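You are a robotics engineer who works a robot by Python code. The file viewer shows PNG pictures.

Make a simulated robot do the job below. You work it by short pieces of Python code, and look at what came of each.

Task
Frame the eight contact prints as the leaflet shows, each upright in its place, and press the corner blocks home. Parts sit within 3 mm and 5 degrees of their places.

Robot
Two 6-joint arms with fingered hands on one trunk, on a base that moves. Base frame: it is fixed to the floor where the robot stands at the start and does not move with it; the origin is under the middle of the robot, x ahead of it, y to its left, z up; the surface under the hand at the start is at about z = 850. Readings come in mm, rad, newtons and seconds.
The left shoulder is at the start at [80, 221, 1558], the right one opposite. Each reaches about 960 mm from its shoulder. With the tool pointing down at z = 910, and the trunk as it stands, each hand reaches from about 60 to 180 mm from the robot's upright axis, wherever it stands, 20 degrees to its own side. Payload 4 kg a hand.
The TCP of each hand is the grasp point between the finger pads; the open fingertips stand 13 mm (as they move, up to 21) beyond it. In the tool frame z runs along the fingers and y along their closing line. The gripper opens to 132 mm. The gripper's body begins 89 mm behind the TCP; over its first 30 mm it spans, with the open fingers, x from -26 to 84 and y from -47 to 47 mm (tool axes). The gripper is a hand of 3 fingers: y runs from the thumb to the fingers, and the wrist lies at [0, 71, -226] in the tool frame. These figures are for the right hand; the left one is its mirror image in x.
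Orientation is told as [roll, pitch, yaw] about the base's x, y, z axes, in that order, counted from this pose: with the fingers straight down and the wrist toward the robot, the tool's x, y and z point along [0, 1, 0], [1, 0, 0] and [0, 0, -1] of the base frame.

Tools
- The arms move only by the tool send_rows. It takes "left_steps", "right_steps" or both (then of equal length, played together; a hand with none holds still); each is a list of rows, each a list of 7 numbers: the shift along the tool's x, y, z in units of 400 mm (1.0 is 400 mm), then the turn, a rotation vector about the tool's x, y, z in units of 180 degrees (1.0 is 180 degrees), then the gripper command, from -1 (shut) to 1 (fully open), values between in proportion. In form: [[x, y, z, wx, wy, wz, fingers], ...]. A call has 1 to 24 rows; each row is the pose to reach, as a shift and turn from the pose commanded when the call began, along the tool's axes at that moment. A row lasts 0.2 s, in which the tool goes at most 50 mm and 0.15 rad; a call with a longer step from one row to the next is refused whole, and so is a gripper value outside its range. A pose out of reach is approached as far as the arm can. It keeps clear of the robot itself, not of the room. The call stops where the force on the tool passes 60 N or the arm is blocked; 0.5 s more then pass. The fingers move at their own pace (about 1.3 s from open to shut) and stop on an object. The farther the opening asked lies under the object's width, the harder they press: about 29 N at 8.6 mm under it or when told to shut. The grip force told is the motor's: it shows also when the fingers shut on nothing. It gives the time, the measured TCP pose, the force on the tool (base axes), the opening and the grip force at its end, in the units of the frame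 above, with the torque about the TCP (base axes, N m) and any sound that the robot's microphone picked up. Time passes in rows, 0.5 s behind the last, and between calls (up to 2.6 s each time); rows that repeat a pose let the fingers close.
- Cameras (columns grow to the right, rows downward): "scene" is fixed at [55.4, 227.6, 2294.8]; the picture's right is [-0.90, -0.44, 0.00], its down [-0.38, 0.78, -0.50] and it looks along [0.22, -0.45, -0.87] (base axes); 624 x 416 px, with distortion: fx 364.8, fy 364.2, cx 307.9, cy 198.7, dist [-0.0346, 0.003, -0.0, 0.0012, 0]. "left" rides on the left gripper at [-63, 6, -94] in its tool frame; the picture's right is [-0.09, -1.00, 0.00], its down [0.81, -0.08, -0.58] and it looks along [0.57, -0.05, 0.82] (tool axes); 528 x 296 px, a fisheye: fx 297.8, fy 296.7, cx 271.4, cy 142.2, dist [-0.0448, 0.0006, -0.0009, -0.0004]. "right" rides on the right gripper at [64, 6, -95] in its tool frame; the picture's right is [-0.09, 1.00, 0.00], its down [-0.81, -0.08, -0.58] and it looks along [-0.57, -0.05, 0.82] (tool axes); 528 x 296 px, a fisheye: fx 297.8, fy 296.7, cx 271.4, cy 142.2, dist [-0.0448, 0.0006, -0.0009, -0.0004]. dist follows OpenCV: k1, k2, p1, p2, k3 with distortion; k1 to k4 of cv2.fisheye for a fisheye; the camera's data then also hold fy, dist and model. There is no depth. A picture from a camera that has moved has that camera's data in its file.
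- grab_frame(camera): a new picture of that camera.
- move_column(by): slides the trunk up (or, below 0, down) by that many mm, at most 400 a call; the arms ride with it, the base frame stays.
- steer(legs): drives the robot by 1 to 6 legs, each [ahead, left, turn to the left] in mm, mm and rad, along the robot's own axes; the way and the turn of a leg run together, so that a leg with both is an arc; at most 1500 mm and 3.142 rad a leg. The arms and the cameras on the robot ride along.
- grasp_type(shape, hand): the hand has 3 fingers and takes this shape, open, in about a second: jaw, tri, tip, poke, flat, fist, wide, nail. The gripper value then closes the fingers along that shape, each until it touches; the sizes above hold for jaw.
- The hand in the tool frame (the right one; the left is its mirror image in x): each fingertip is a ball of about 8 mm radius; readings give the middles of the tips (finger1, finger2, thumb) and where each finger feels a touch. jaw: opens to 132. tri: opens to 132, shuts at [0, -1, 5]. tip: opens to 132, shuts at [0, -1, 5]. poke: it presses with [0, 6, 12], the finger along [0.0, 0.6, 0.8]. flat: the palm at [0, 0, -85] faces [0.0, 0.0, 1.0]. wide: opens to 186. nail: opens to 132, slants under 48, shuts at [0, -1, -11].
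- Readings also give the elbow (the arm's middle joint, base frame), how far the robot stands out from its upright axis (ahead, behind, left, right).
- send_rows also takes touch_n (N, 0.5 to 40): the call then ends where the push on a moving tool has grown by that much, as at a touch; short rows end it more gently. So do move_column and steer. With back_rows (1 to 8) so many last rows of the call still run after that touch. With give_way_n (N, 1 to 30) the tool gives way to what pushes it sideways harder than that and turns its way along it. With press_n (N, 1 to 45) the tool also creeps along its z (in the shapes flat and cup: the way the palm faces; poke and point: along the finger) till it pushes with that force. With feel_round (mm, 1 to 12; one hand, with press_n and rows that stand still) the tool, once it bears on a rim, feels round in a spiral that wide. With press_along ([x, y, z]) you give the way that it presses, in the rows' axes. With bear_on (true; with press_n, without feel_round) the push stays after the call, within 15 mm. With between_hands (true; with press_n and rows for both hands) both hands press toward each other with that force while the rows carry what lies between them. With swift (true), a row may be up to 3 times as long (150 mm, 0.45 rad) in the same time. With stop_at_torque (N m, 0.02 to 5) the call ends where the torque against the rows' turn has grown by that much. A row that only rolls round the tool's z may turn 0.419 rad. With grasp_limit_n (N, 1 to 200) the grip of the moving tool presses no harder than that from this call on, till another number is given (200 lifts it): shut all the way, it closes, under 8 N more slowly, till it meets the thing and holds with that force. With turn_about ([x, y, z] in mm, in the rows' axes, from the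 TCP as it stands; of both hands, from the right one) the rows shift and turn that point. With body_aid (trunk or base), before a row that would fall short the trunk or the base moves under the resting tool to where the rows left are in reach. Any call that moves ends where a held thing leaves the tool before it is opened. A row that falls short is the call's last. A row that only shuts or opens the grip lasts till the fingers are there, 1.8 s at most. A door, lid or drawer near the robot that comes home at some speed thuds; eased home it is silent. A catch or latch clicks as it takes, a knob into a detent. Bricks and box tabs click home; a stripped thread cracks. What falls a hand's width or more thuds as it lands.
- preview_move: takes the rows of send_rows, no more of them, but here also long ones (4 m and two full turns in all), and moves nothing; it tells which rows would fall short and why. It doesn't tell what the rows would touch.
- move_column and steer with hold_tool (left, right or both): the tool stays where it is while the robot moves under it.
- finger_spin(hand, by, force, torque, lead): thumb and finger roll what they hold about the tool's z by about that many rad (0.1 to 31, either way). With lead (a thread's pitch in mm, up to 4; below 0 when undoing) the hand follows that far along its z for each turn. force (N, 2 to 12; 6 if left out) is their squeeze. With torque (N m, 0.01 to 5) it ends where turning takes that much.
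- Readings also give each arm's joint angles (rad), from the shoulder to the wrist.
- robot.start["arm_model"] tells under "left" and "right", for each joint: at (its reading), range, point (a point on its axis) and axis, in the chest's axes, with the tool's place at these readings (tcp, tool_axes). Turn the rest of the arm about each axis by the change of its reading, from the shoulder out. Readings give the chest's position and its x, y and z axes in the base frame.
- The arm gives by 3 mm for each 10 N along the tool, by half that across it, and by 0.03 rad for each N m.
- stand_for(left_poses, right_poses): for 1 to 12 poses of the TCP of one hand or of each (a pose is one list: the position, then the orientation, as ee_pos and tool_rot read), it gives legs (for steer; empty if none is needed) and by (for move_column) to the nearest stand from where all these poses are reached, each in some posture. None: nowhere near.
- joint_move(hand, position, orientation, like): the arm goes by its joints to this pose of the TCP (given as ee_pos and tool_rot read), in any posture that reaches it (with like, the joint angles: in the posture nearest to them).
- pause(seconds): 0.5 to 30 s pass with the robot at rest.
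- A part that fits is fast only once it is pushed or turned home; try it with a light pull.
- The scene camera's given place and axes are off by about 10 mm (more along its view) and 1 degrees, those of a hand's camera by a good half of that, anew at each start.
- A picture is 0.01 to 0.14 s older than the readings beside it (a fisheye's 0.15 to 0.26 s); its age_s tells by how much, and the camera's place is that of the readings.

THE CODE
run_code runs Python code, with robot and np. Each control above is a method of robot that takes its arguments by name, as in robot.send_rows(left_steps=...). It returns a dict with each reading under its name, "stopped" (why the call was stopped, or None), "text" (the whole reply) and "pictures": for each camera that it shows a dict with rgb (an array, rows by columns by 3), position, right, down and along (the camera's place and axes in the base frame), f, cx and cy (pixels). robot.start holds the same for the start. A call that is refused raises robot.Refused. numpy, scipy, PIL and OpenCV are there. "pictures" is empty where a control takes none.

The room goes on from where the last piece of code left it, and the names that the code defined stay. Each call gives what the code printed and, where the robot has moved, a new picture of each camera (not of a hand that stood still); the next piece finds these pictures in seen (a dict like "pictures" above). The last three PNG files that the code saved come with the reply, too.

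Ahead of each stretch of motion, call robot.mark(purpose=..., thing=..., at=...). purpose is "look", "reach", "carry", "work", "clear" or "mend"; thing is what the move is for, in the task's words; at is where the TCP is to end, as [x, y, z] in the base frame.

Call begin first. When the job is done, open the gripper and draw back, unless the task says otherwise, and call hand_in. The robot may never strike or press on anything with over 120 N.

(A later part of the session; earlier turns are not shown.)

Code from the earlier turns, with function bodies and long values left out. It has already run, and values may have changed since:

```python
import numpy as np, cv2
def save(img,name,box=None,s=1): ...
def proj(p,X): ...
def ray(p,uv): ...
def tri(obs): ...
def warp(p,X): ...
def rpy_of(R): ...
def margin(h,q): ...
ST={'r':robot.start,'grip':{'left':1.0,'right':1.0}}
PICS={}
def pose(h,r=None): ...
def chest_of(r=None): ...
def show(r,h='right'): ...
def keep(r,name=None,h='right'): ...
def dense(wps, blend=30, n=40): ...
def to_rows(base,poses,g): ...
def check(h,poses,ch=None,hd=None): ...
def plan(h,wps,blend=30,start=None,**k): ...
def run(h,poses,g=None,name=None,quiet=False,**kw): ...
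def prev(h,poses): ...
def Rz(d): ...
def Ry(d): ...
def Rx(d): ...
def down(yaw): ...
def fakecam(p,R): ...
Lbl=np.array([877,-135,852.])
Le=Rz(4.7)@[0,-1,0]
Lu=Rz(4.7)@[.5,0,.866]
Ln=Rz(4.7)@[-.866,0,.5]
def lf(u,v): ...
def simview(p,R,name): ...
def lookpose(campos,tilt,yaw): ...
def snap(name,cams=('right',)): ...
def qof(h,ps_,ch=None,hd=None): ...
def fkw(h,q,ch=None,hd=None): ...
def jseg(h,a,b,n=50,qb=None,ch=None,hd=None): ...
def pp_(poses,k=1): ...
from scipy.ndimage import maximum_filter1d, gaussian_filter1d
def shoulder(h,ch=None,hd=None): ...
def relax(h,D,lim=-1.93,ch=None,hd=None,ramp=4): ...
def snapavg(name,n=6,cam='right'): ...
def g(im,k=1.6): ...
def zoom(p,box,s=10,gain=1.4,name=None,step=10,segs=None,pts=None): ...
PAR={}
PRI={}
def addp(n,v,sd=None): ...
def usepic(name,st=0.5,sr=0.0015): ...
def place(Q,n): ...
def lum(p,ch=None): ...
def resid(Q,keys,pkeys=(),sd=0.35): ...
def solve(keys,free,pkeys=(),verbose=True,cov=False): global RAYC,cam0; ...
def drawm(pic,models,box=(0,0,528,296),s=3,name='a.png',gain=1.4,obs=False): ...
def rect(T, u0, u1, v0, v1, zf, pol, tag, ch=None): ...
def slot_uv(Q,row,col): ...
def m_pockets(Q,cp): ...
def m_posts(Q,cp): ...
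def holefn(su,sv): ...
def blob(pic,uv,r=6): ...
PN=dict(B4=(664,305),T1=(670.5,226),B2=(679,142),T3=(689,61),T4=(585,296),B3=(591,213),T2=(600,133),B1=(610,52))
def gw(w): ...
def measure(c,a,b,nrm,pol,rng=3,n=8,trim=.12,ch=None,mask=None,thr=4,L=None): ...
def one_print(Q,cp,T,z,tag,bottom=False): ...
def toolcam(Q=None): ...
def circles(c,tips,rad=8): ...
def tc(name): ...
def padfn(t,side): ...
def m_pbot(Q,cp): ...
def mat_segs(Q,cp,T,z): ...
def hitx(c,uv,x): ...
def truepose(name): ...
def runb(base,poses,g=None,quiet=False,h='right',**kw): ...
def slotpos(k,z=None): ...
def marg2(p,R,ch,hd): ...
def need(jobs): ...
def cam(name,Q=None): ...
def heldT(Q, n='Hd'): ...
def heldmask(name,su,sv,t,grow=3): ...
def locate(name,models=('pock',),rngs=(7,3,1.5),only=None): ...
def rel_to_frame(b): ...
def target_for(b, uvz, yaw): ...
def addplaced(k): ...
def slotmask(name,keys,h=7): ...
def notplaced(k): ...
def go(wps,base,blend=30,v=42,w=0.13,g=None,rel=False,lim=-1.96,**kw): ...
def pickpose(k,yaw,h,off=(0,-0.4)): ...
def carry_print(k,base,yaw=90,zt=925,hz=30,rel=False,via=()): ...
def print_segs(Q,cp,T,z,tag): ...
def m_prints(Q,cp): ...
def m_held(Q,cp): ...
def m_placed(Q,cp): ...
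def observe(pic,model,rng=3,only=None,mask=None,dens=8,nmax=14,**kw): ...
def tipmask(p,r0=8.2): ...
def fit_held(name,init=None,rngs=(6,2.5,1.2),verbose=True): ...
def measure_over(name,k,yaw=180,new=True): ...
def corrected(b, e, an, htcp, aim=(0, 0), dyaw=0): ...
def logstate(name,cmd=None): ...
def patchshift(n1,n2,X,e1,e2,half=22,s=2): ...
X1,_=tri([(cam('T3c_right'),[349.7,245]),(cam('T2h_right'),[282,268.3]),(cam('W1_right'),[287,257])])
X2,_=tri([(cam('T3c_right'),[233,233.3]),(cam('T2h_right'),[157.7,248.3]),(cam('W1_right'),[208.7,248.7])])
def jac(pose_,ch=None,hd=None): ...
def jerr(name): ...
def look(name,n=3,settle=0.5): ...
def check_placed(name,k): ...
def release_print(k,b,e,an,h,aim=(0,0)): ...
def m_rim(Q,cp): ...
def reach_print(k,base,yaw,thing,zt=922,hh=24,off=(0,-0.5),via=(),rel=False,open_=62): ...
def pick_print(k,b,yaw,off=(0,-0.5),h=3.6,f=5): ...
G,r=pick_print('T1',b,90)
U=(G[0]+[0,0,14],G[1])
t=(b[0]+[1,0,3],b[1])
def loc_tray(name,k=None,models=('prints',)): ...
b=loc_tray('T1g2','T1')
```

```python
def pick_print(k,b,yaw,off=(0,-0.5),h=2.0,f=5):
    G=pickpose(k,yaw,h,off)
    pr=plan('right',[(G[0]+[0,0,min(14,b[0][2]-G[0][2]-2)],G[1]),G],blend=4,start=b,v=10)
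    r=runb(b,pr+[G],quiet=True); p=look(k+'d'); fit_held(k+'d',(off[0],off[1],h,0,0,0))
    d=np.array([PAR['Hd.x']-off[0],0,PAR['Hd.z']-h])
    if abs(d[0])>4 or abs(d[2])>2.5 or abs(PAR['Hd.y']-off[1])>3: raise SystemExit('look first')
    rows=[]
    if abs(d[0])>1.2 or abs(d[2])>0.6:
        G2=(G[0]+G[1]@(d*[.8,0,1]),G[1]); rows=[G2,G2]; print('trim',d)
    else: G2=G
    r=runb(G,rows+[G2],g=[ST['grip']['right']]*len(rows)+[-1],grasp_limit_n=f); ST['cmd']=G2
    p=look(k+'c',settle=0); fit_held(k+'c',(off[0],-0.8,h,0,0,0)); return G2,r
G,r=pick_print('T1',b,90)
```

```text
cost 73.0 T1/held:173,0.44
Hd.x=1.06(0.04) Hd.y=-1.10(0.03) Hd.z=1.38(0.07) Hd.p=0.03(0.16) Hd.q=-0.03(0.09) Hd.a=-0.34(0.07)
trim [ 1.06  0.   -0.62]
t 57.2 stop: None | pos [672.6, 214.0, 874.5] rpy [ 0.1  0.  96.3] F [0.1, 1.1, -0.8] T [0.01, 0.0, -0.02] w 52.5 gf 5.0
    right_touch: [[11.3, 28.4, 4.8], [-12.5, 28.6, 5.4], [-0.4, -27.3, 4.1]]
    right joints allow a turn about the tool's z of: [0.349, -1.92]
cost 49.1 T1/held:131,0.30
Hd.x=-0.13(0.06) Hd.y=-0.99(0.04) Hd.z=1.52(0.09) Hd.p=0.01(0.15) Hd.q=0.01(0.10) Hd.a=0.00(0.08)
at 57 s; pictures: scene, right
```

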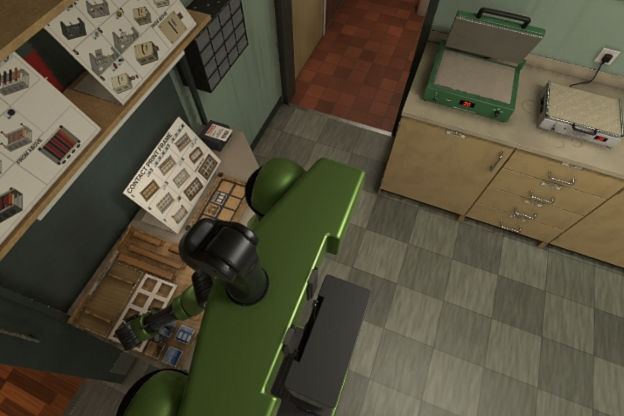

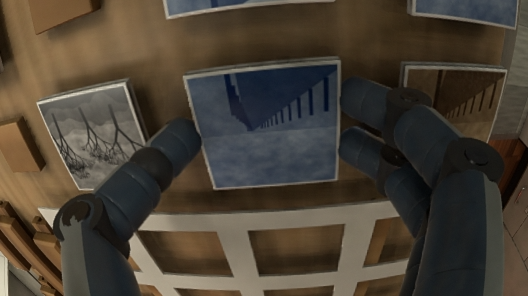

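```python
del PN['T1']
robot.mark(purpose='carry',thing='blue pier print',at=list(slotpos('T1',886)))
r=carry_print('T1',G,hz=35)
def lower_print(k,h,yaw=180):
    b,e,an=measure_over(k+'h',k,yaw)
    if abs(e[:2]).max()>9 or abs(an).max()>3: raise SystemExit('look first')
    t=corrected(b,e,an,h)
    pr=plan('right',[(t[0]+[0,0,7],t[1]),t],blend=3,start=b,v=7)
    r=runb(b,pr+[t]); ST['cmd']=t
    return measure_over(k+'l',k,yaw)
b,e,an=lower_print('T1',22)
drawm('T1l_right',['pock','placed','rim'],name='a.png')
```

```text
rows 15 margin 0.17 jump 0.18 every row is in reach
t 61.4 stop: None | pos [788.3, -232.0, 898.6] rpy [ 0.2  0.2 94.4] F [0.1, 0.7, 0.0] T [-0.02, 0.01, -0.02] w 52.2 gf 5.4
    right_touch: [[11.9, 28.2, 4.1], [-12.5, 28.4, 5.5], [0.6, -28.1, 4.3]]
    right joints allow a turn about the tool's z of: [1.222, -1.047]
cost 17.3 T1h/pock:56,0.15 T1h/placed:65,0.16

held [-0.32 -0.67  1.1  -0.06  0.18  0.03] | offset [-2.3  -0.21 32.75] angles [ 0.32 -0.53 -0.06] | tcp over floor 33.8
t 63.0 stop: None | pos [792.1, -231.6, 887.0] rpy [ 0.2  0.2 94.4] F [-0.5, 0.7, 0.0] T [0.02, -0.02, 0.0] w 52.2 gf 4.8
    right_touch: [[12.3, 27.7, 5.5], [-12.3, 28.2, 4.9], [0.6, -27.7, 4.3]]
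    right joints allow a turn about the tool's z of: [1.047, -1.047]
cost 19.9 T1l/pock:44,0.15 T1l/placed:68,0.17

held [-0.39 -0.64  1.21  0.01 -0.04  0.06] | offset [ 0.51  0.71 21.84] angles [ 0.41 -0.31 -0.1 ] | tcp over floor 23.1
at 63 s; pictures: scene, right, a.png
```

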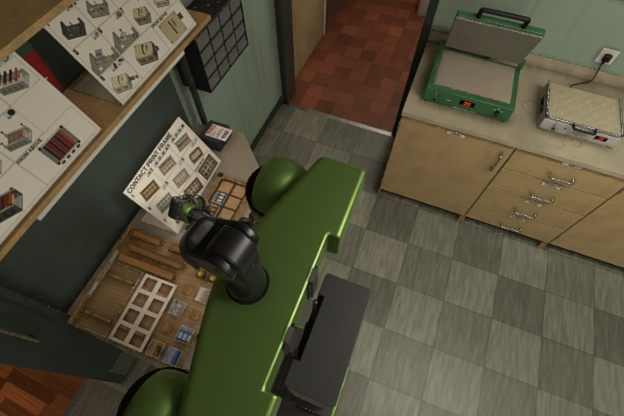

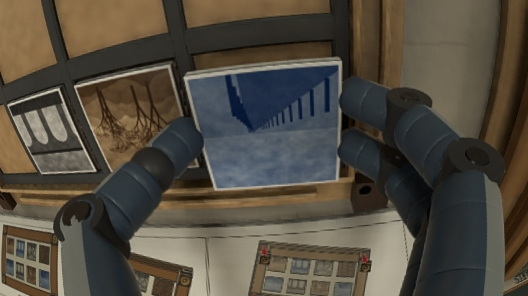

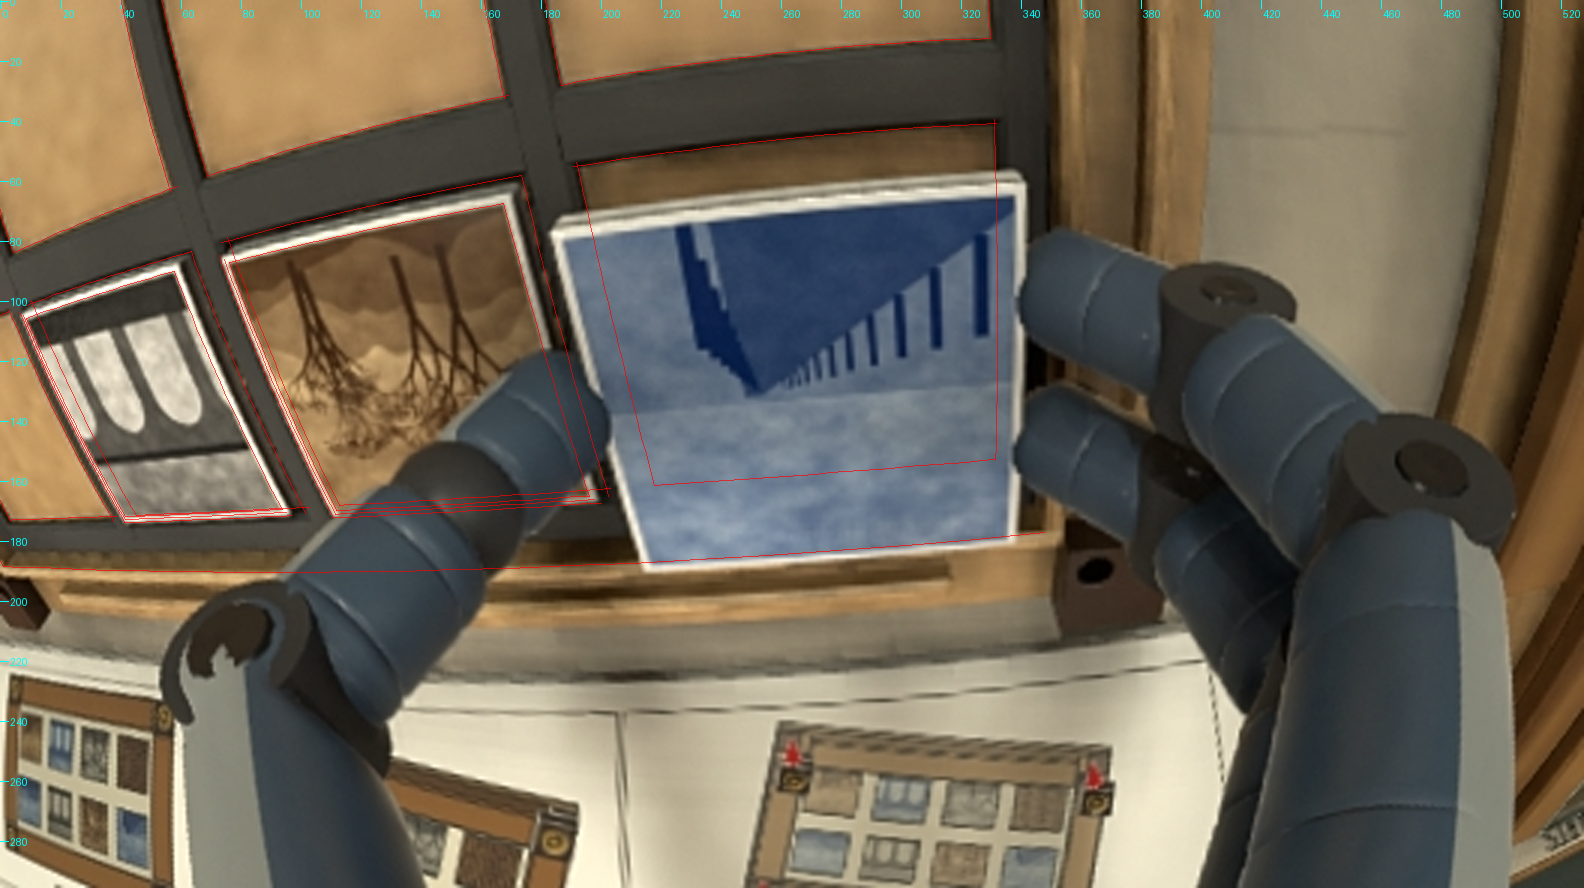

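```python
def finish_print(k,b,e,an,h,yaw=180,tol=0.5,aim=(0,0)):
    for i in range(3):
        hh=b[0][2]-PAR['F.z']
        if abs(e[:2]-aim).max()<=tol and abs(an[2])<0.5 and hh<h+1.0: break
        t=corrected(b,e,an,min(h,hh),aim); r=runb(b,[t,t],quiet=True); ST['cmd']=t
        b,e,an=measure_over(k+'t%d'%i,k,yaw); print('   F',ST['r']['right_contact_force'])
    else:
        if abs(e[:2]-aim).max()>tol+.2: raise SystemExit('not centred')
    r=runb(b,[b],g=gw(62))
    addplaced(k); look(k+'r'); b=check_placed(k+'r',k)
    drawm(k+'r_right',['placed'],(120,20,420,220),4,name='a.png',gain=1.2); return b
b=finish_print('T1',b,e,an,21.7)
```

```text
cost 16.9 T1t0/pock:44,0.17 T1t0/placed:66,0.21

held [-0.38 -0.65  1.21 -0.09  0.08  0.06] | offset [-0.03 -0.46 21.28] angles [ 0.29 -0.46 -0.07] | tcp over floor 22.5
   F [-0.3, -0.1, -1.0]
t 65.4 stop: None | pos [790.9, -231.8, 886.0] rpy [ 0.2  0.2 94.4] F [-0.4, 0.0, 0.2] T [0.01, 0.04, 0.03] w 60.9 gf 0.1
    right joints allow a turn about the tool's z of: [1.047, -1.047]
cost 41.8 T1r/placed:133,0.29
T1p.u=-0.07(0.05) T1p.v=-0.25(0.03) T1p.a=-0.17(0.08) T1p.z=4.29(0.09) T1p.tu=-0.23(0.06) T1p.tv=-0.04(0.10)
true [ 790.27 -231.59  887.7 ] [ 0.41  0.34 94.4 ] read [ 790.9 -231.8  886. ]
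at 66 s; pictures: scene, right, a.png
```

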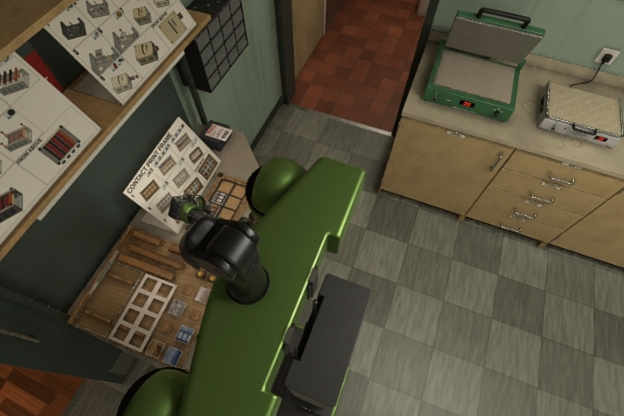

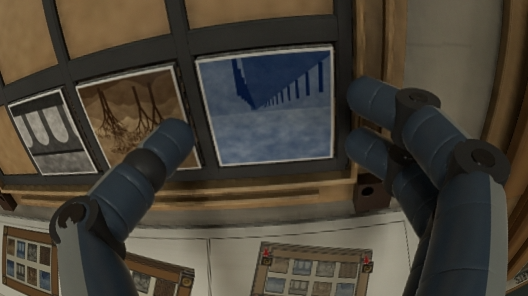

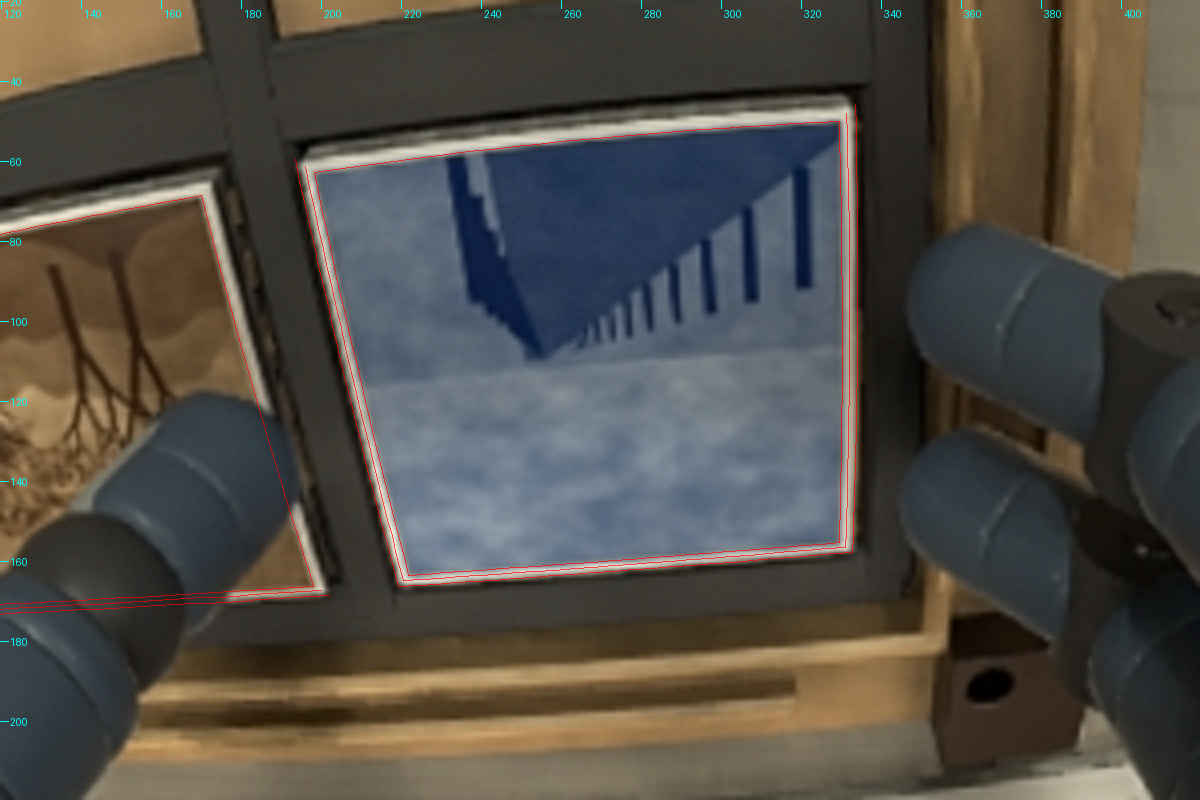

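```python
X3,_=tri([(cam('T3c_right'),[179.7,227.3]),(cam('T3h_right'),[190.7,258]),(cam('W1_right'),[174.3,244.7])]); print(X3,_)
X4,_=tri([(cam('T3c_right'),[220.3,287.7]),(cam('W1_right'),[202,286])]); print(X4,_)
Xs=np.array([X1,X2,X3,X4]); print((Xs-Lbl)@Ln,(Xs-Lbl)@Le,(Xs-Lbl)@Lu)
Lb2=Lbl+Ln*np.mean((Xs-Lbl)@Ln)
def leafrect(n,u0,u1,v0,v1,s=6):
    u,v=np.meshgrid(u0+np.arange((u1-u0)*s)/s,v1-np.arange((v1-v0)*s)/s); X=Lb2+u[...,None]*Le+v[...,None]*Lu
    c=cam(n); uv=proj(c,X); ok=(uv[...,0]>1)&(uv[...,0]<526)&(uv[...,1]>1)&(uv[...,1]<294)
    return warp(c,X),ok
names=['lookA','W1','T3h','T3c','T2h','T2p','T1h','T1l']
ims=[g(leafrect(n+'_right',155,355,10,90,3)[0],1.4) for n in names]
save(np.vstack([np.hstack(ims[i:i+2]) for i in range(0,8,2)]),'a.png')
u,v=np.meshgrid(np.arange(-28,28,.125),np.arange(-28,28,.125)); T=place(PAR,'B1')
Xb=np.array([PAR['B1.x'],PAR['B1.y'],PAR['P.z']])+(-v)[...,None]*(Rz(PAR['B1.a'])@[1,0,0])+(-u)[...,None]*(Rz(PAR['B1.a'])@[0,1,0])
tb=[g(warp(cam(n),Xb),2) for n in ('W2_right','H1_right','T2g_right')]
save(np.hstack(tb),'b.png')
```

```text
[ 904.45 -425.42  873.75] [array([-0.2, -0.3]), array([-0. ,  0.2]), array([0.2, 0.1])]
[ 938.39 -392.78  910.51] [array([-0.1,  0.1]), array([ 0.1, -0.1])]
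[ 5.83  5.76  7.79 -5.44] [158.55 247.67 291.69 261.95] [41.39 25.89 20.62 70.69]
at 66 s; pictures: a.png, b.png
```

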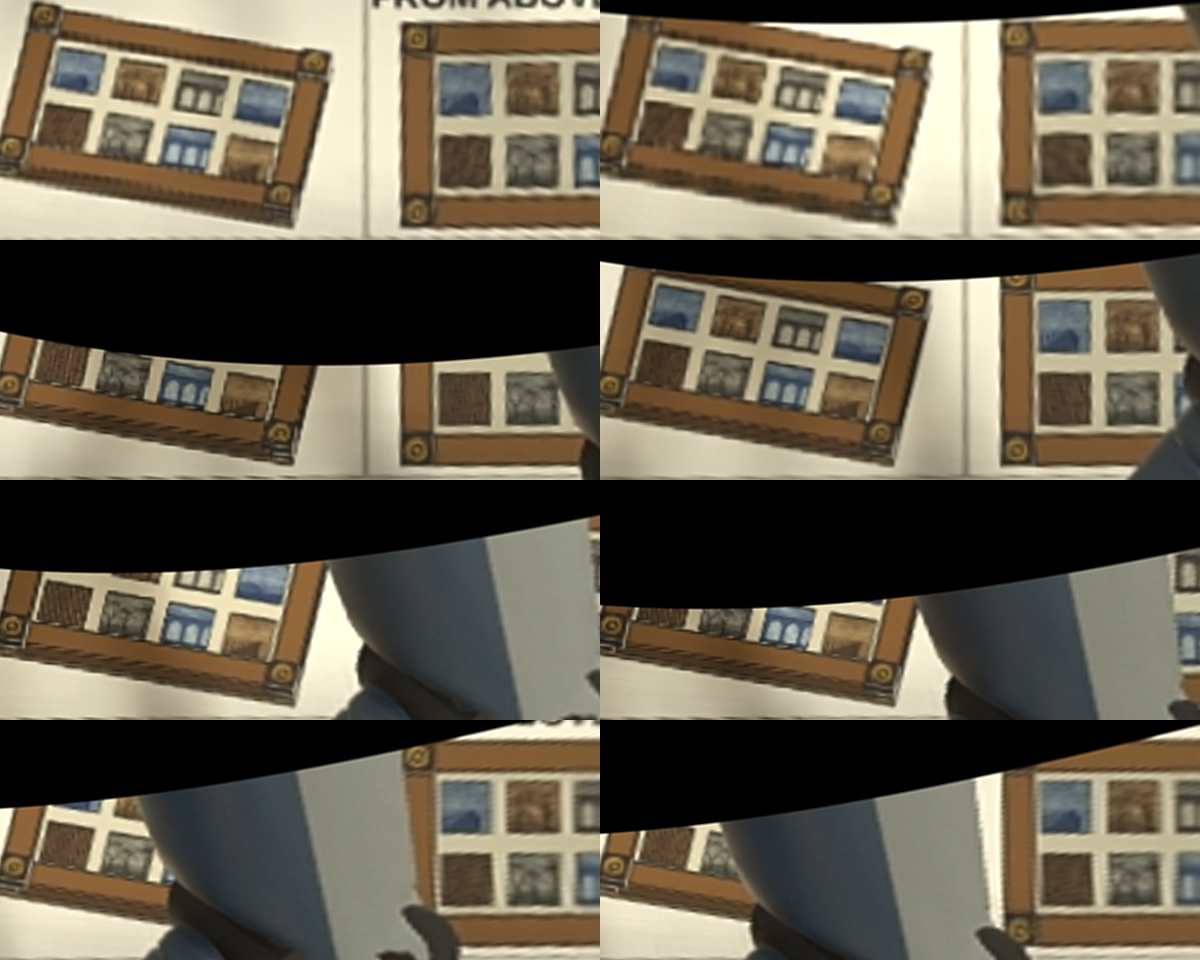

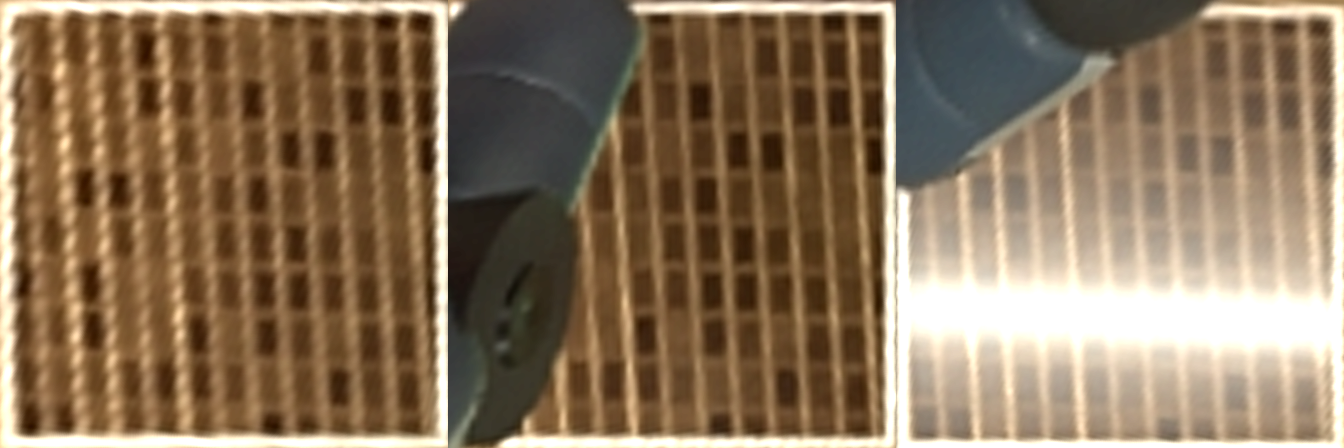

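```python
cen=Xs.mean(0); nn_=np.linalg.svd(Xs-cen)[2][2]; nn_*=np.sign(nn_[2]); print(nn_)
Le2=Le-nn_*(Le@nn_); Le2/=np.linalg.norm(Le2); Lu2=np.cross(nn_,Le2); Lu2*=np.sign(Lu2[2])
def lrect(n,C,hw=16,hh=16,s=8):
    u,v=np.meshgrid((np.arange(2*hw*s)+.5)/s-hw,hh-(np.arange(2*hh*s)+.5)/s); X=C+u[...,None]*Le2+v[...,None]*Lu2
    c=cam(n); uv=proj(c,X); ok=(uv[...,0]>1)&(uv[...,0]<526)&(uv[...,1]>1)&(uv[...,1]<294)
    return warp(c,X),ok
def onleaf(n,uv):
    c=cam(n); r_=ray(c,np.array(uv,float)); return c['position']+r_*((cen-c['position'])@nn_)/(r_@nn_)
CW=onleaf('T3c_right',[162.5,246.5])
PICS['T3h2_right'].update(); 
for k in 'xyz':
    for t_ in 'tr': PAR['T3h2_right.'+t_+k]=PAR['T3h_right.'+t_+k]
cand=['T3h2','T3c','T1h','T1l','T1t0','T1r','lookA','W1']
ims=[g(lrect(n+'_right',CW)[0],2.2) for n in cand]
save(np.vstack([np.hstack(ims[:4]),np.hstack(ims[4:])]),'a.png')
```

```text
[-0.7  -0.09  0.71]
at 66 s; pictures: a.png
```

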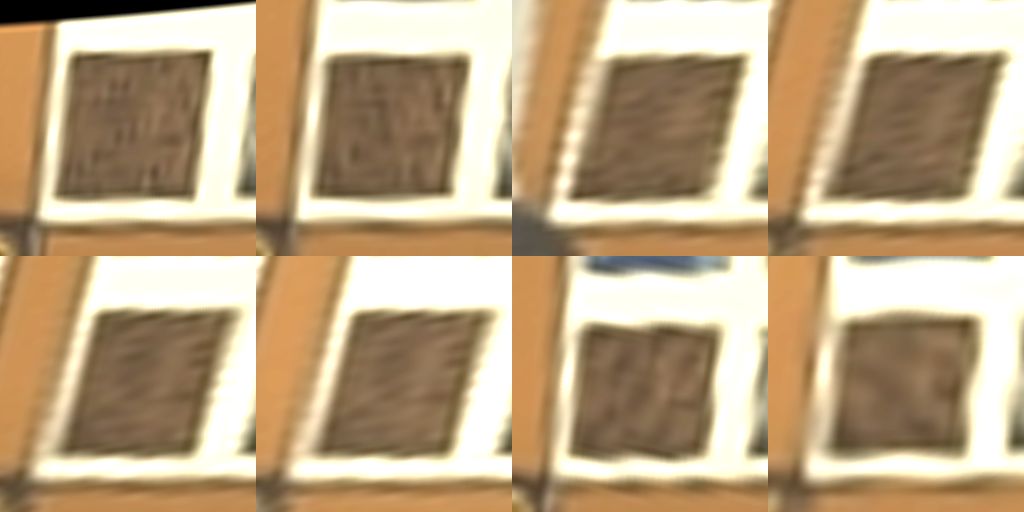

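```python
Le2,Lu2,nn_=Le,Lu,Ln; cen=Xs[:3].mean(0)
def window(n,C,N=100):
    im,ok=lrect(n,C,16,16,8); L=im.astype(float).mean(2); 
    th=(np.percentile(L[100:156,100:156],50)+np.percentile(L,92))/2
    m=(cv2.GaussianBlur(L,(0,0),2)<th).astype(np.uint8); m=cv2.morphologyEx(m,cv2.MORPH_OPEN,np.ones((9,9),np.uint8))
    _,lab=cv2.connectedComponents(m); m=(lab==lab[128,128]).astype(np.uint8)
    cnt=max(cv2.findContours(m,cv2.RETR_EXTERNAL,cv2.CHAIN_APPROX_NONE)[0],key=len)[:,0].astype(float); c0=cnt.mean(0); d=cnt-c0
    def line(sel):
        vx,vy,x0,y0=cv2.fitLine(cnt[sel].astype(np.float32),cv2.DIST_HUBER,0,.01,.01).ravel(); return np.cross([x0,y0,1],[x0+vx,y0+vy,1])
    Ls=[line((d[:,1]<0)&(abs(d[:,0])<48)),line((d[:,0]>0)&(abs(d[:,1])<48)),line((d[:,1]>0)&(abs(d[:,0])<48)),line((d[:,0]<0)&(abs(d[:,1])<48))]
    cs=np.array([np.cross(Ls[i-1],Ls[i]) for i in range(4)]); cs=(cs[:,:2]/cs[:,2:]).astype(np.float32)
    Hm=cv2.getPerspectiveTransform(cs,np.float32([[0,0],[N,0],[N,N],[0,N]]))
    return cv2.warpPerspective(im,Hm,(N,N),flags=cv2.INTER_CUBIC)
def realprint(n,k,half=25.2,N=100):
    u,v=np.meshgrid((np.arange(N*3)+.5)/(N*3)*2*half-half,(np.arange(N*3)+.5)/(N*3)*2*half-half); Rk=Rz(PAR[k+'.a'])
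    X=np.array([PAR[k+'.x'],PAR[k+'.y'],PAR['P.z']])+(-v)[...,None]*(Rk@[1,0,0])+(-u)[...,None]*(Rk@[0,1,0])
    return cv2.resize(warp(cam(n),X),(N,N),interpolation=cv2.INTER_AREA)
def feat(im,s1=4,s2=None,b=9):
    L=im.astype(float).mean(2)[b:-b,b:-b]; A_=gaussian_filter1d(gaussian_filter1d(L,s1,0),s1,1)
    if s2: A_=A_-gaussian_filter1d(gaussian_filter1d(L,s2,0),s2,1)
    A_-=A_.mean(); return A_/A_.std()
CW=onleaf('T3c_right',[162.5,246.5]); CW2=onleaf('T3c_right',[140,245])
for k,C in (('B1',CW),('B2',CW2)):
    tp=realprint('W2_right',k); ws=[]
    for n in cand:
        try: w=window(n+'_right',C)
        except Exception as ex: print(n,'fail'); continue
        ws.append(w); print(k,n,[round((feat(w)*feat(np.rot90(tp,i))).mean(),2) for i in range(4)],[round((feat(w,3,12)*feat(np.rot90(tp,i),3,12)).mean(),2) for i in range(4)])
    av=np.mean(ws,0); print(k,'mean',[round((feat(av)*feat(np.rot90(tp,i))).mean(),2) for i in range(4)],[round((feat(av,3,12)*feat(np.rot90(tp,i),3,12)).mean(),2) for i in range(4)])
    if k=='B1': save(np.clip(np.hstack([feat(av,3),feat(tp,3),feat(np.rot90(tp,2),3)])*45+128,0,255).astype(np.uint8),'a.png',None,5)
```

```text
B1 T3h2 [np.float64(-0.52), np.float64(-0.22), np.float64(0.84), np.float64(0.02)] [np.float64(-0.11), np.float64(-0.13), np.float64(0.69), np.float64(-0.08)]
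B1 T3c [np.float64(-0.54), np.float64(-0.16), np.float64(0.79), np.float64(-0.06)] [np.float64(-0.15), np.float64(-0.17), np.float64(0.55), np.float64(-0.06)]
B1 T1h [np.float64(-0.44), np.float64(-0.27), np.float64(0.56), np.float64(-0.0)] [np.float64(-0.05), np.float64(-0.2), np.float64(0.41), np.float64(-0.01)]
B1 T1l [np.float64(-0.49), np.float64(-0.02), np.float64(0.46), np.float64(-0.23)] [np.float64(-0.23), np.float64(-0.15), np.float64(0.28), np.float64(-0.07)]
B1 T1t0 [np.float64(-0.54), np.float64(-0.04), np.float64(0.49), np.float64(-0.11)] [np.float64(-0.2), np.float64(-0.08), np.float64(0.33), np.float64(-0.07)]
B1 T1r [np.float64(-0.54), np.float64(-0.04), np.float64(0.51), np.float64(-0.11)] [np.float64(-0.2), np.float64(-0.07), np.float64(0.33), np.float64(-0.07)]
B1 lookA [np.float64(-0.34), np.float64(-0.21), np.float64(0.58), np.float64(-0.07)] [np.float64(0.02), np.float64(-0.07), np.float64(0.41), np.float64(-0.05)]
B1 W1 [np.float64(0.01), np.float64(0.76), np.float64(0.03), np.float64(-0.87)] [np.float64(0.01), np.float64(0.01), np.float64(0.02), np.float64(-0.14)]
B1 mean [np.float64(-0.44), np.float64(0.28), np.float64(0.57), np.float64(-0.54)] [np.float64(-0.15), np.float64(-0.14), np.float64(0.51), np.float64(-0.09)]
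B2 T3h2 [np.float64(0.04), np.float64(0.02), np.float64(-0.28), np.float64(-0.3)] [np.float64(0.05), np.float64(0.11), np.float64(-0.18), np.float64(-0.05)]
B2 T3c [np.float64(0.97), np.float64(0.11), np.float64(-0.25), np.float64(0.1)] [np.float64(0.88), np.float64(0.05), np.float64(-0.17), np.float64(-0.0)]
B2 T1h [np.float64(0.93), np.float64(0.2), np.float64(-0.23), np.float64(0.07)] [np.float64(0.8), np.float64(0.11), np.float64(-0.17), np.float64(-0.01)]
B2 T1l [np.float64(0.95), np.float64(0.19), np.float64(-0.21), np.float64(0.08)] [np.float64(0.86), np.float64(0.11), np.float64(-0.16), np.float64(0.01)]
B2 T1t0 [np.float64(0.97), np.float64(0.13), np.float64(-0.23), np.float64(0.11)] [np.float64(0.89), np.float64(0.02), np.float64(-0.17), np.float64(0.04)]
B2 T1r [np.float64(0.97), np.float64(0.13), np.float64(-0.23), np.float64(0.11)] [np.float64(0.89), np.float64(0.0), np.float64(-0.17), np.float64(0.04)]
B2 lookA [np.float64(0.95), np.float64(0.17), np.float64(-0.23), np.float64(0.09)] [np.float64(0.84), np.float64(0.1), np.float64(-0.22), np.float64(-0.02)]
B2 W1 [np.float64(0.92), np.float64(0.22), np.float64(-0.2), np.float64(0.09)] [np.float64(0.76), np.float64(0.05), np.float64(-0.22), np.float64(0.03)]
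B2 mean [np.float64(0.96), np.float64(0.17), np.float64(-0.26), np.float64(0.06)] [np.float64(0.88), np.float64(0.08), np.float64(-0.22), np.float64(0.0)]
at 66 s; pictures: a.png
```

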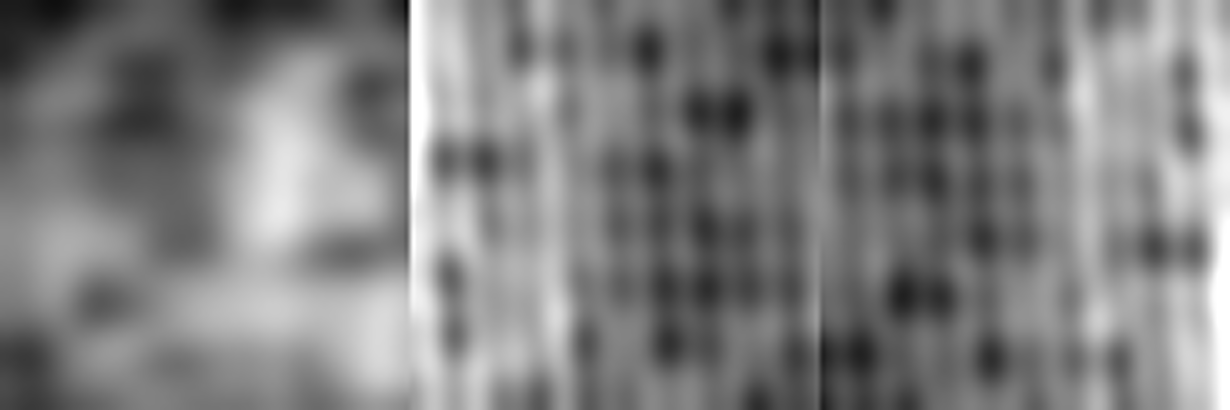

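```python
def pick_print(k,b,yaw,off=(0,-0.5),h=1.7,f=5):
    G=pickpose(k,yaw,h,off)
    pr=plan('right',[(G[0]+[0,0,min(14,b[0][2]-G[0][2]-2)],G[1]),G],blend=4,start=b,v=10)
    r=runb(b,pr,quiet=True); p=look(k+'d'); fit_held(k+'d',(off[0],off[1],h,0,0,0))
    d=np.array([PAR['Hd.x']-off[0],0,PAR['Hd.z']-h])
    if abs(d[0])>4 or abs(d[2])>3 or abs(PAR['Hd.y']-off[1])>3: raise SystemExit('look first')
    rows=[]
    if abs(d[0])>1.6 or d[2]>0.6 or d[2]<-1.3:
        G2=(G[0]+G[1]@(d*[.7,0,1]),G[1]); rows=[G2,G2,G2]; print('trim',d)
    else: G2=G
    r=runb(G,rows+[G2],g=[ST['grip']['right']]*len(rows)+[-1],grasp_limit_n=f); ST['cmd']=G2
    p=look(k+'c',settle=0); fit_held(k+'c',(off[0],-0.8,h,0,0,0)); return G2,r
b=reach_print('T4',b,90,'blue hills print',zt=926)
```

```text
rows 17 margin 0.06 jump 0.14 every row is in reach
t 69.9 stop: None | pos [593.2, 289.1, 898.6] rpy [-0.5 -0.1 96.1] F [0.9, 0.3, 0.2] T [0.0, 0.0, -0.02] w 61.1 gf 0.0
    right joints allow a turn about the tool's z of: [3.84, -2.269]
cost 41.5 T4g/prints:167,0.27
T4.x=591.23(0.09) T4.y=287.41(0.08) T4.a=5.88(0.12)
true [591.46 290.33 899.67] [-0.51 -0.1  96.67] reading [592.1 288.1 899.1]
[[12.0, 38.5, 4.7], [-11.9, 39.0, 4.6], [0.5, -39.8, 3.9]]
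at 70 s; pictures: scene, right, a.png
```

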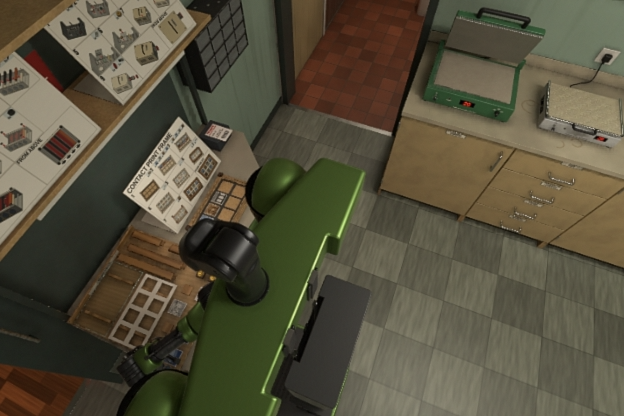

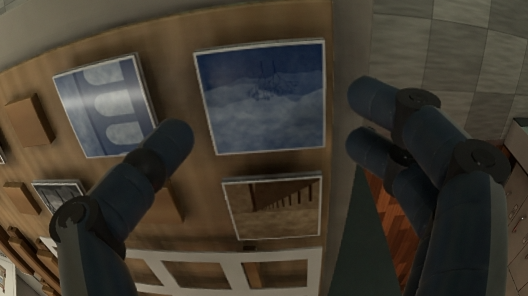

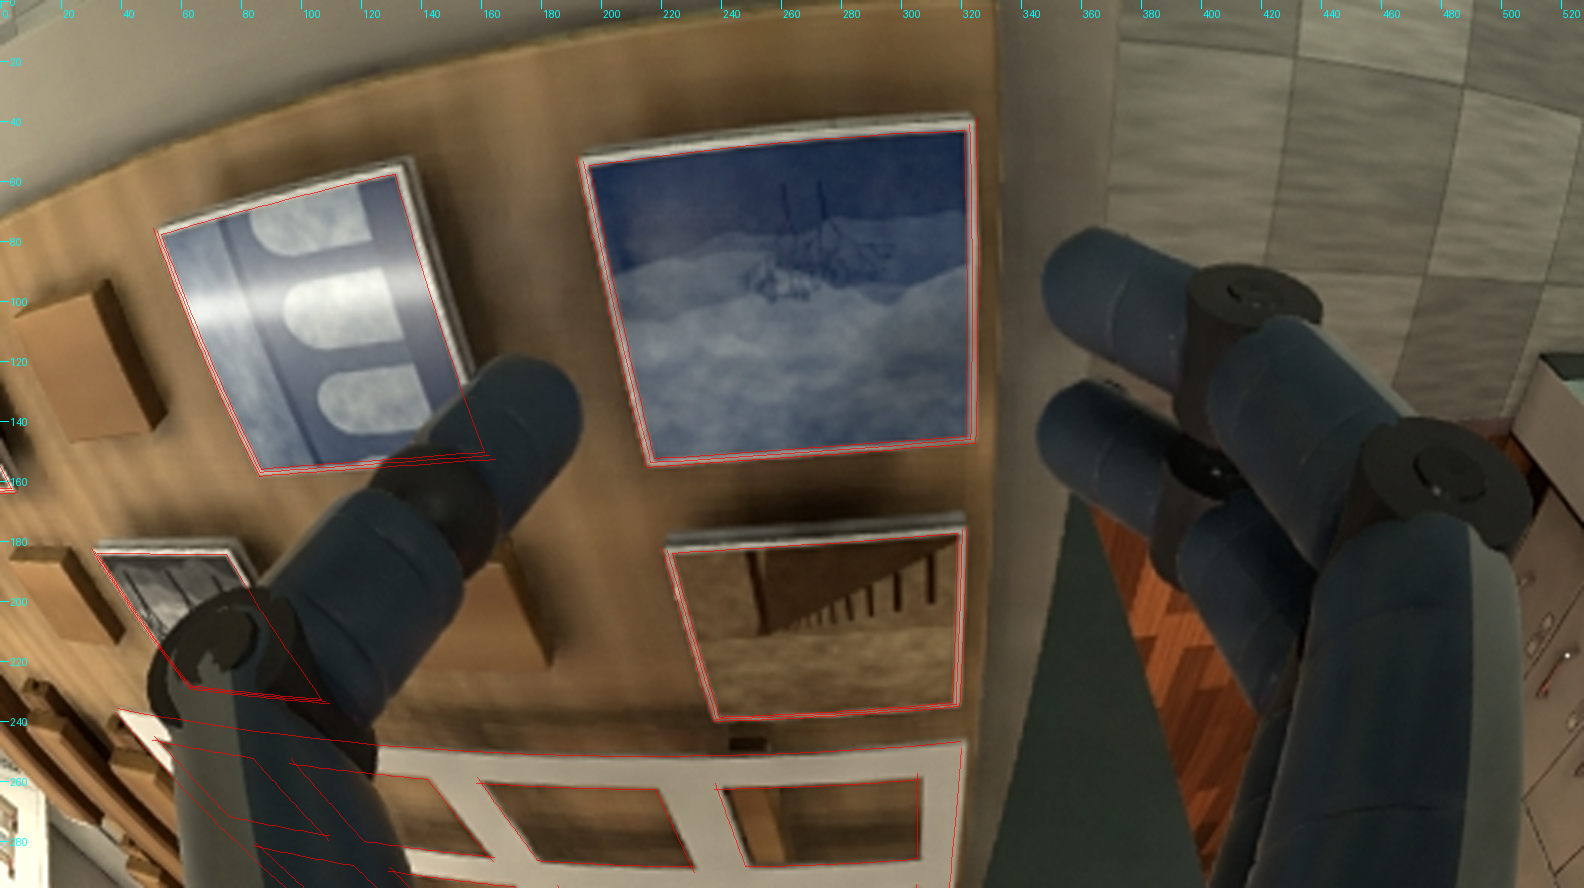

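```python
G,r=pick_print('T4',b,90)
ch0,hd0=chest_of(); print(ch0)
jobs=[('T4',None,90),('B2',90,90),('B4',90,90),('B3',0,90),('B1',-90,90),('B1',90,-90),('B3',-90,0)]
N_=need(jobs)
for cz in (1545,1535,1525,1515,1505):
    print(cz,' '.join('%s:%.2f/%.2f'%(N_[i][0],marg2(*N_[i][1:],[ch0[0],ch0[1],cz],hd0),marg2(*N_[i+1][1:],[ch0[0],ch0[1],cz],hd0)) for i in range(0,len(N_),2)))
```

```text
cost 73.7 T4/held:171,0.43
Hd.x=0.13(0.04) Hd.y=0.75(0.03) Hd.z=0.13(0.07) Hd.p=0.35(0.15) Hd.q=-0.13(0.09) Hd.a=-0.15(0.07)
trim [ 0.13  0.   -1.57]
t 74.5 stop: None | pos [590.6, 284.1, 876.2] rpy [ 0.3 -0.2 95.3] F [-0.2, -0.8, -0.5] T [0.0, 0.0, 0.01] w 52.7 gf 5.3
    right_touch: [[12.8, 27.8, 5.4], [-12.0, 28.2, 5.2], [-0.6, -27.9, 4.0]]
    right joints allow a turn about the tool's z of: [0.349, -2.269]
cost 47.1 T4/held:133,0.31
Hd.x=-1.03(0.05) Hd.y=-0.87(0.03) Hd.z=2.47(0.08) Hd.p=0.37(0.15) Hd.q=-0.13(0.10) Hd.a=0.21(0.08)
[ 195.4  113.6 1558.1]
1545 T4put:-1.00/0.48 B2pick:0.24/0.16 B2put:0.76/0.70 B4pick:-1.00/-1.00 B4put:0.80/0.91 B3pick:0.04/-0.05 B3put:0.87/0.80 B1pick:0.57/0.51 B1put:0.66/0.60 B1pick:0.19/0.12 B1put:0.25/0.18 B3pick:0.83/0.77 B3put:-1.00/0.16
1535 T4put:0.32/0.55 B2pick:0.21/0.13 B2put:0.74/0.67 B4pick:-1.00/0.20 B4put:0.85/0.89 B3pick:0.00/-0.08 B3put:0.84/0.78 B1pick:0.55/0.49 B1put:0.63/0.57 B1pick:0.16/0.10 B1put:0.22/0.15 B3pick:0.81/0.74 B3put:0.23/0.10
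1525 T4put:0.43/0.62 B2pick:0.18/0.11 B2put:0.71/0.65 B4pick:-1.00/0.25 B4put:0.89/0.86 B3pick:-0.03/-0.11 B3put:0.82/0.75 B1pick:0.53/0.46 B1put:0.61/0.55 B1pick:0.14/0.07 B1put:0.19/0.13 B3pick:0.78/0.72 B3put:0.19/0.06
1515 T4put:0.52/0.68 B2pick:0.15/0.08 B2put:0.69/0.63 B4pick:-1.00/0.19 B4put:0.90/0.83 B3pick:-0.06/-0.14 B3put:0.79/0.73 B1pick:0.50/0.44 B1put:0.59/0.53 B1pick:0.12/0.05 B1put:0.17/0.10 B3pick:0.76/0.69 B3put:0.13/0.02
1505 T4put:0.59/0.73 B2pick:0.13/0.06 B2put:0.66/0.60 B4pick:0.25/0.15 B4put:0.87/0.81 B3pick:-0.09/-0.17 B3put:0.76/0.70 B1pick:0.48/0.42 B1put:0.56/0.50 B1pick:0.09/0.03 B1put:0.14/0.08 B3pick:0.74/0.67 B3put:0.08/-0.02
at 74 s; pictures: scene, right
```

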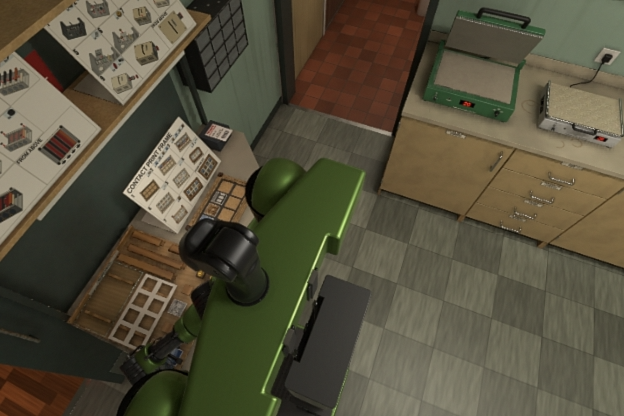

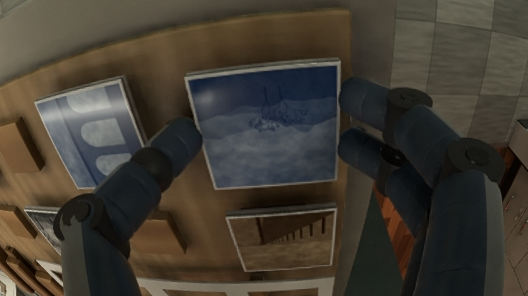

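```python
del PN['T4']
robot.mark(purpose='carry',thing='blue hills print',at=list(slotpos('T4',886)))
Rp=down(90+PAR['F.a']); Pp=slotpos('T4',0)-Rp@[PAR['Hd.x'],PAR['Hd.y'],0]; Pp[2]=PAR['F.z']+36+28
a=G[0].copy(); a[2]=912
r=go([(a,G[1]),(np.array([700,0,924.]),Rp),(Pp,Rp)],G,blend=26)
r=keep(robot.move_column(by=-28)); show(r); print(r['chest position'])
b,e,an=lower_print('T4',21.5)
drawm('T4l_right',['pock','placed','rim'],name='a.png')
```

```text
rows 21 margin 0.08 jump 0.20 every row is in reach
t 79.6 stop: None | pos [802.0, -429.9, 927.3] rpy [ 0.  -0.1 93.9] F [-0.2, 0.5, 0.4] T [0.0, -0.01, -0.01] w 52.0 gf 4.9
    right_touch: [[10.8, 27.3, 5.7], [-12.4, 28.2, 4.2], [0.8, -27.6, 4.2]]
    right joints allow a turn about the tool's z of: [0.349, -0.873]
t 80.7 stop: None | pos [801.7, -430.7, 900.3] rpy [ 0.  -0.1 93.9] F [-0.9, 0.7, 0.2] T [0.03, -0.02, 0.0] w 52.0 gf 5.3
    right_touch: [[11.7, 28.1, 6.1], [-12.6, 28.2, 5.3], [-0.2, -28.2, 4.7]]
[195.7, 109.3, 1531.9]
cost 17.0 T4h/pock:34,0.16 T4h/placed:43,0.13

held [-1.43 -0.3   2.49  1.16 -0.38  0.11] | offset [-3.89 -0.23 32.78] angles [ 0.95  0.3  -0.68] | tcp over floor 35.3
t 82.5 stop: None | pos [805.6, -429.5, 887.0] rpy [ 0.1 -0.3 94.4] F [-0.2, -0.2, 0.8] T [-0.03, -0.04, -0.01] w 52.0 gf 4.8
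    right_touch: [[10.9, 27.5, 6.0], [-12.1, 28.0, 4.6], [-0.1, -27.8, 3.8]]
    right joints allow a turn about the tool's z of: [0.175, -0.698]
cost 11.8 T4l/pock:29,0.16 T4l/placed:26,0.28

held [-1.38 -0.32  2.39  1.1  -0.3   0.08] | offset [ 0.1  -0.18 19.54] angles [ 0.87  0.16 -0.17] | tcp over floor 21.9
at 83 s; pictures: scene, right, left, a.png
```

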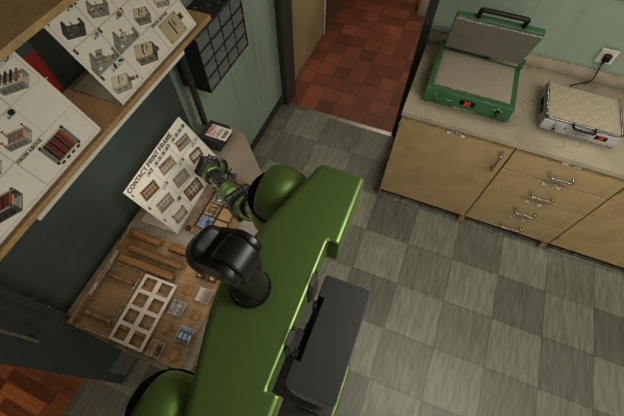

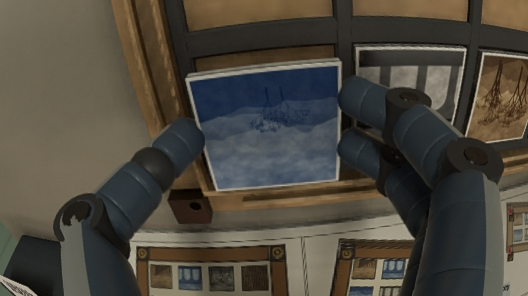

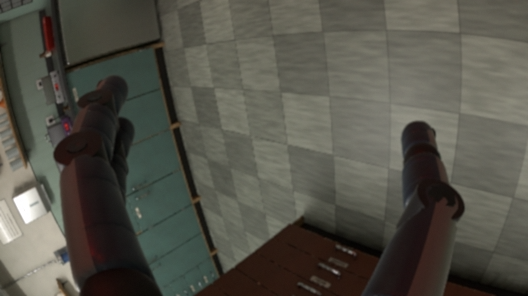

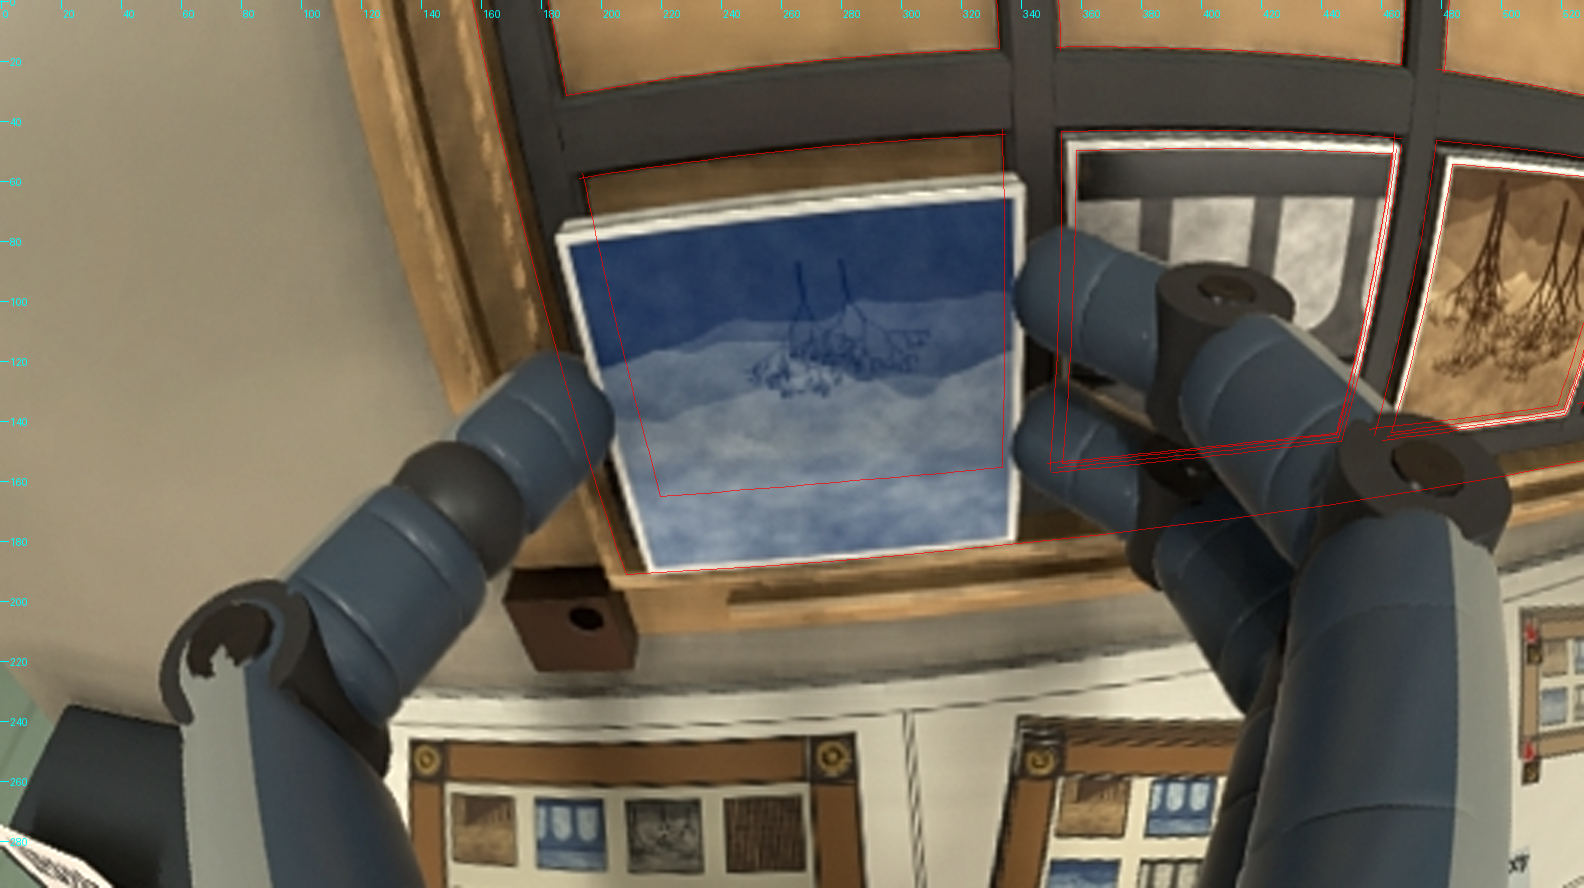

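```python
b=finish_print('T4',b,e,an,21.5)
tp=realprint('W2_right','B1')
for n in ('T4h','T4l','T4r'):
    w=window(n+'_right',CW); print(n,[round(float((feat(w,3,12)*feat(np.rot90(tp,i),3,12)).mean()),2) for i in range(4)])
```

```text
t 84.1 stop: None | pos [805.5, -429.5, 887.1] rpy [ 0.1 -0.3 94.4] F [-0.2, 0.3, 0.3] T [0.0, 0.02, 0.0] w 61.2 gf 0.1
    right joints allow a turn about the tool's z of: [0.175, -0.698]
cost 41.5 T4r/placed:133,0.31
T4p.u=-0.07(0.06) T4p.v=-0.15(0.03) T4p.a=0.18(0.08) T4p.z=4.16(0.09) T4p.tu=-0.09(0.06) T4p.tv=-0.01(0.10)
true [ 804.67 -428.22  886.89] [ 0.13 -0.21 94.39] read [ 805.5 -429.5  887.1]
T4h [0.01, -0.07, 0.55, -0.06]
T4l [-0.04, -0.11, 0.58, -0.05]
T4r [-0.1, -0.04, 0.53, -0.07]
at 85 s; pictures: scene, right, a.png
```

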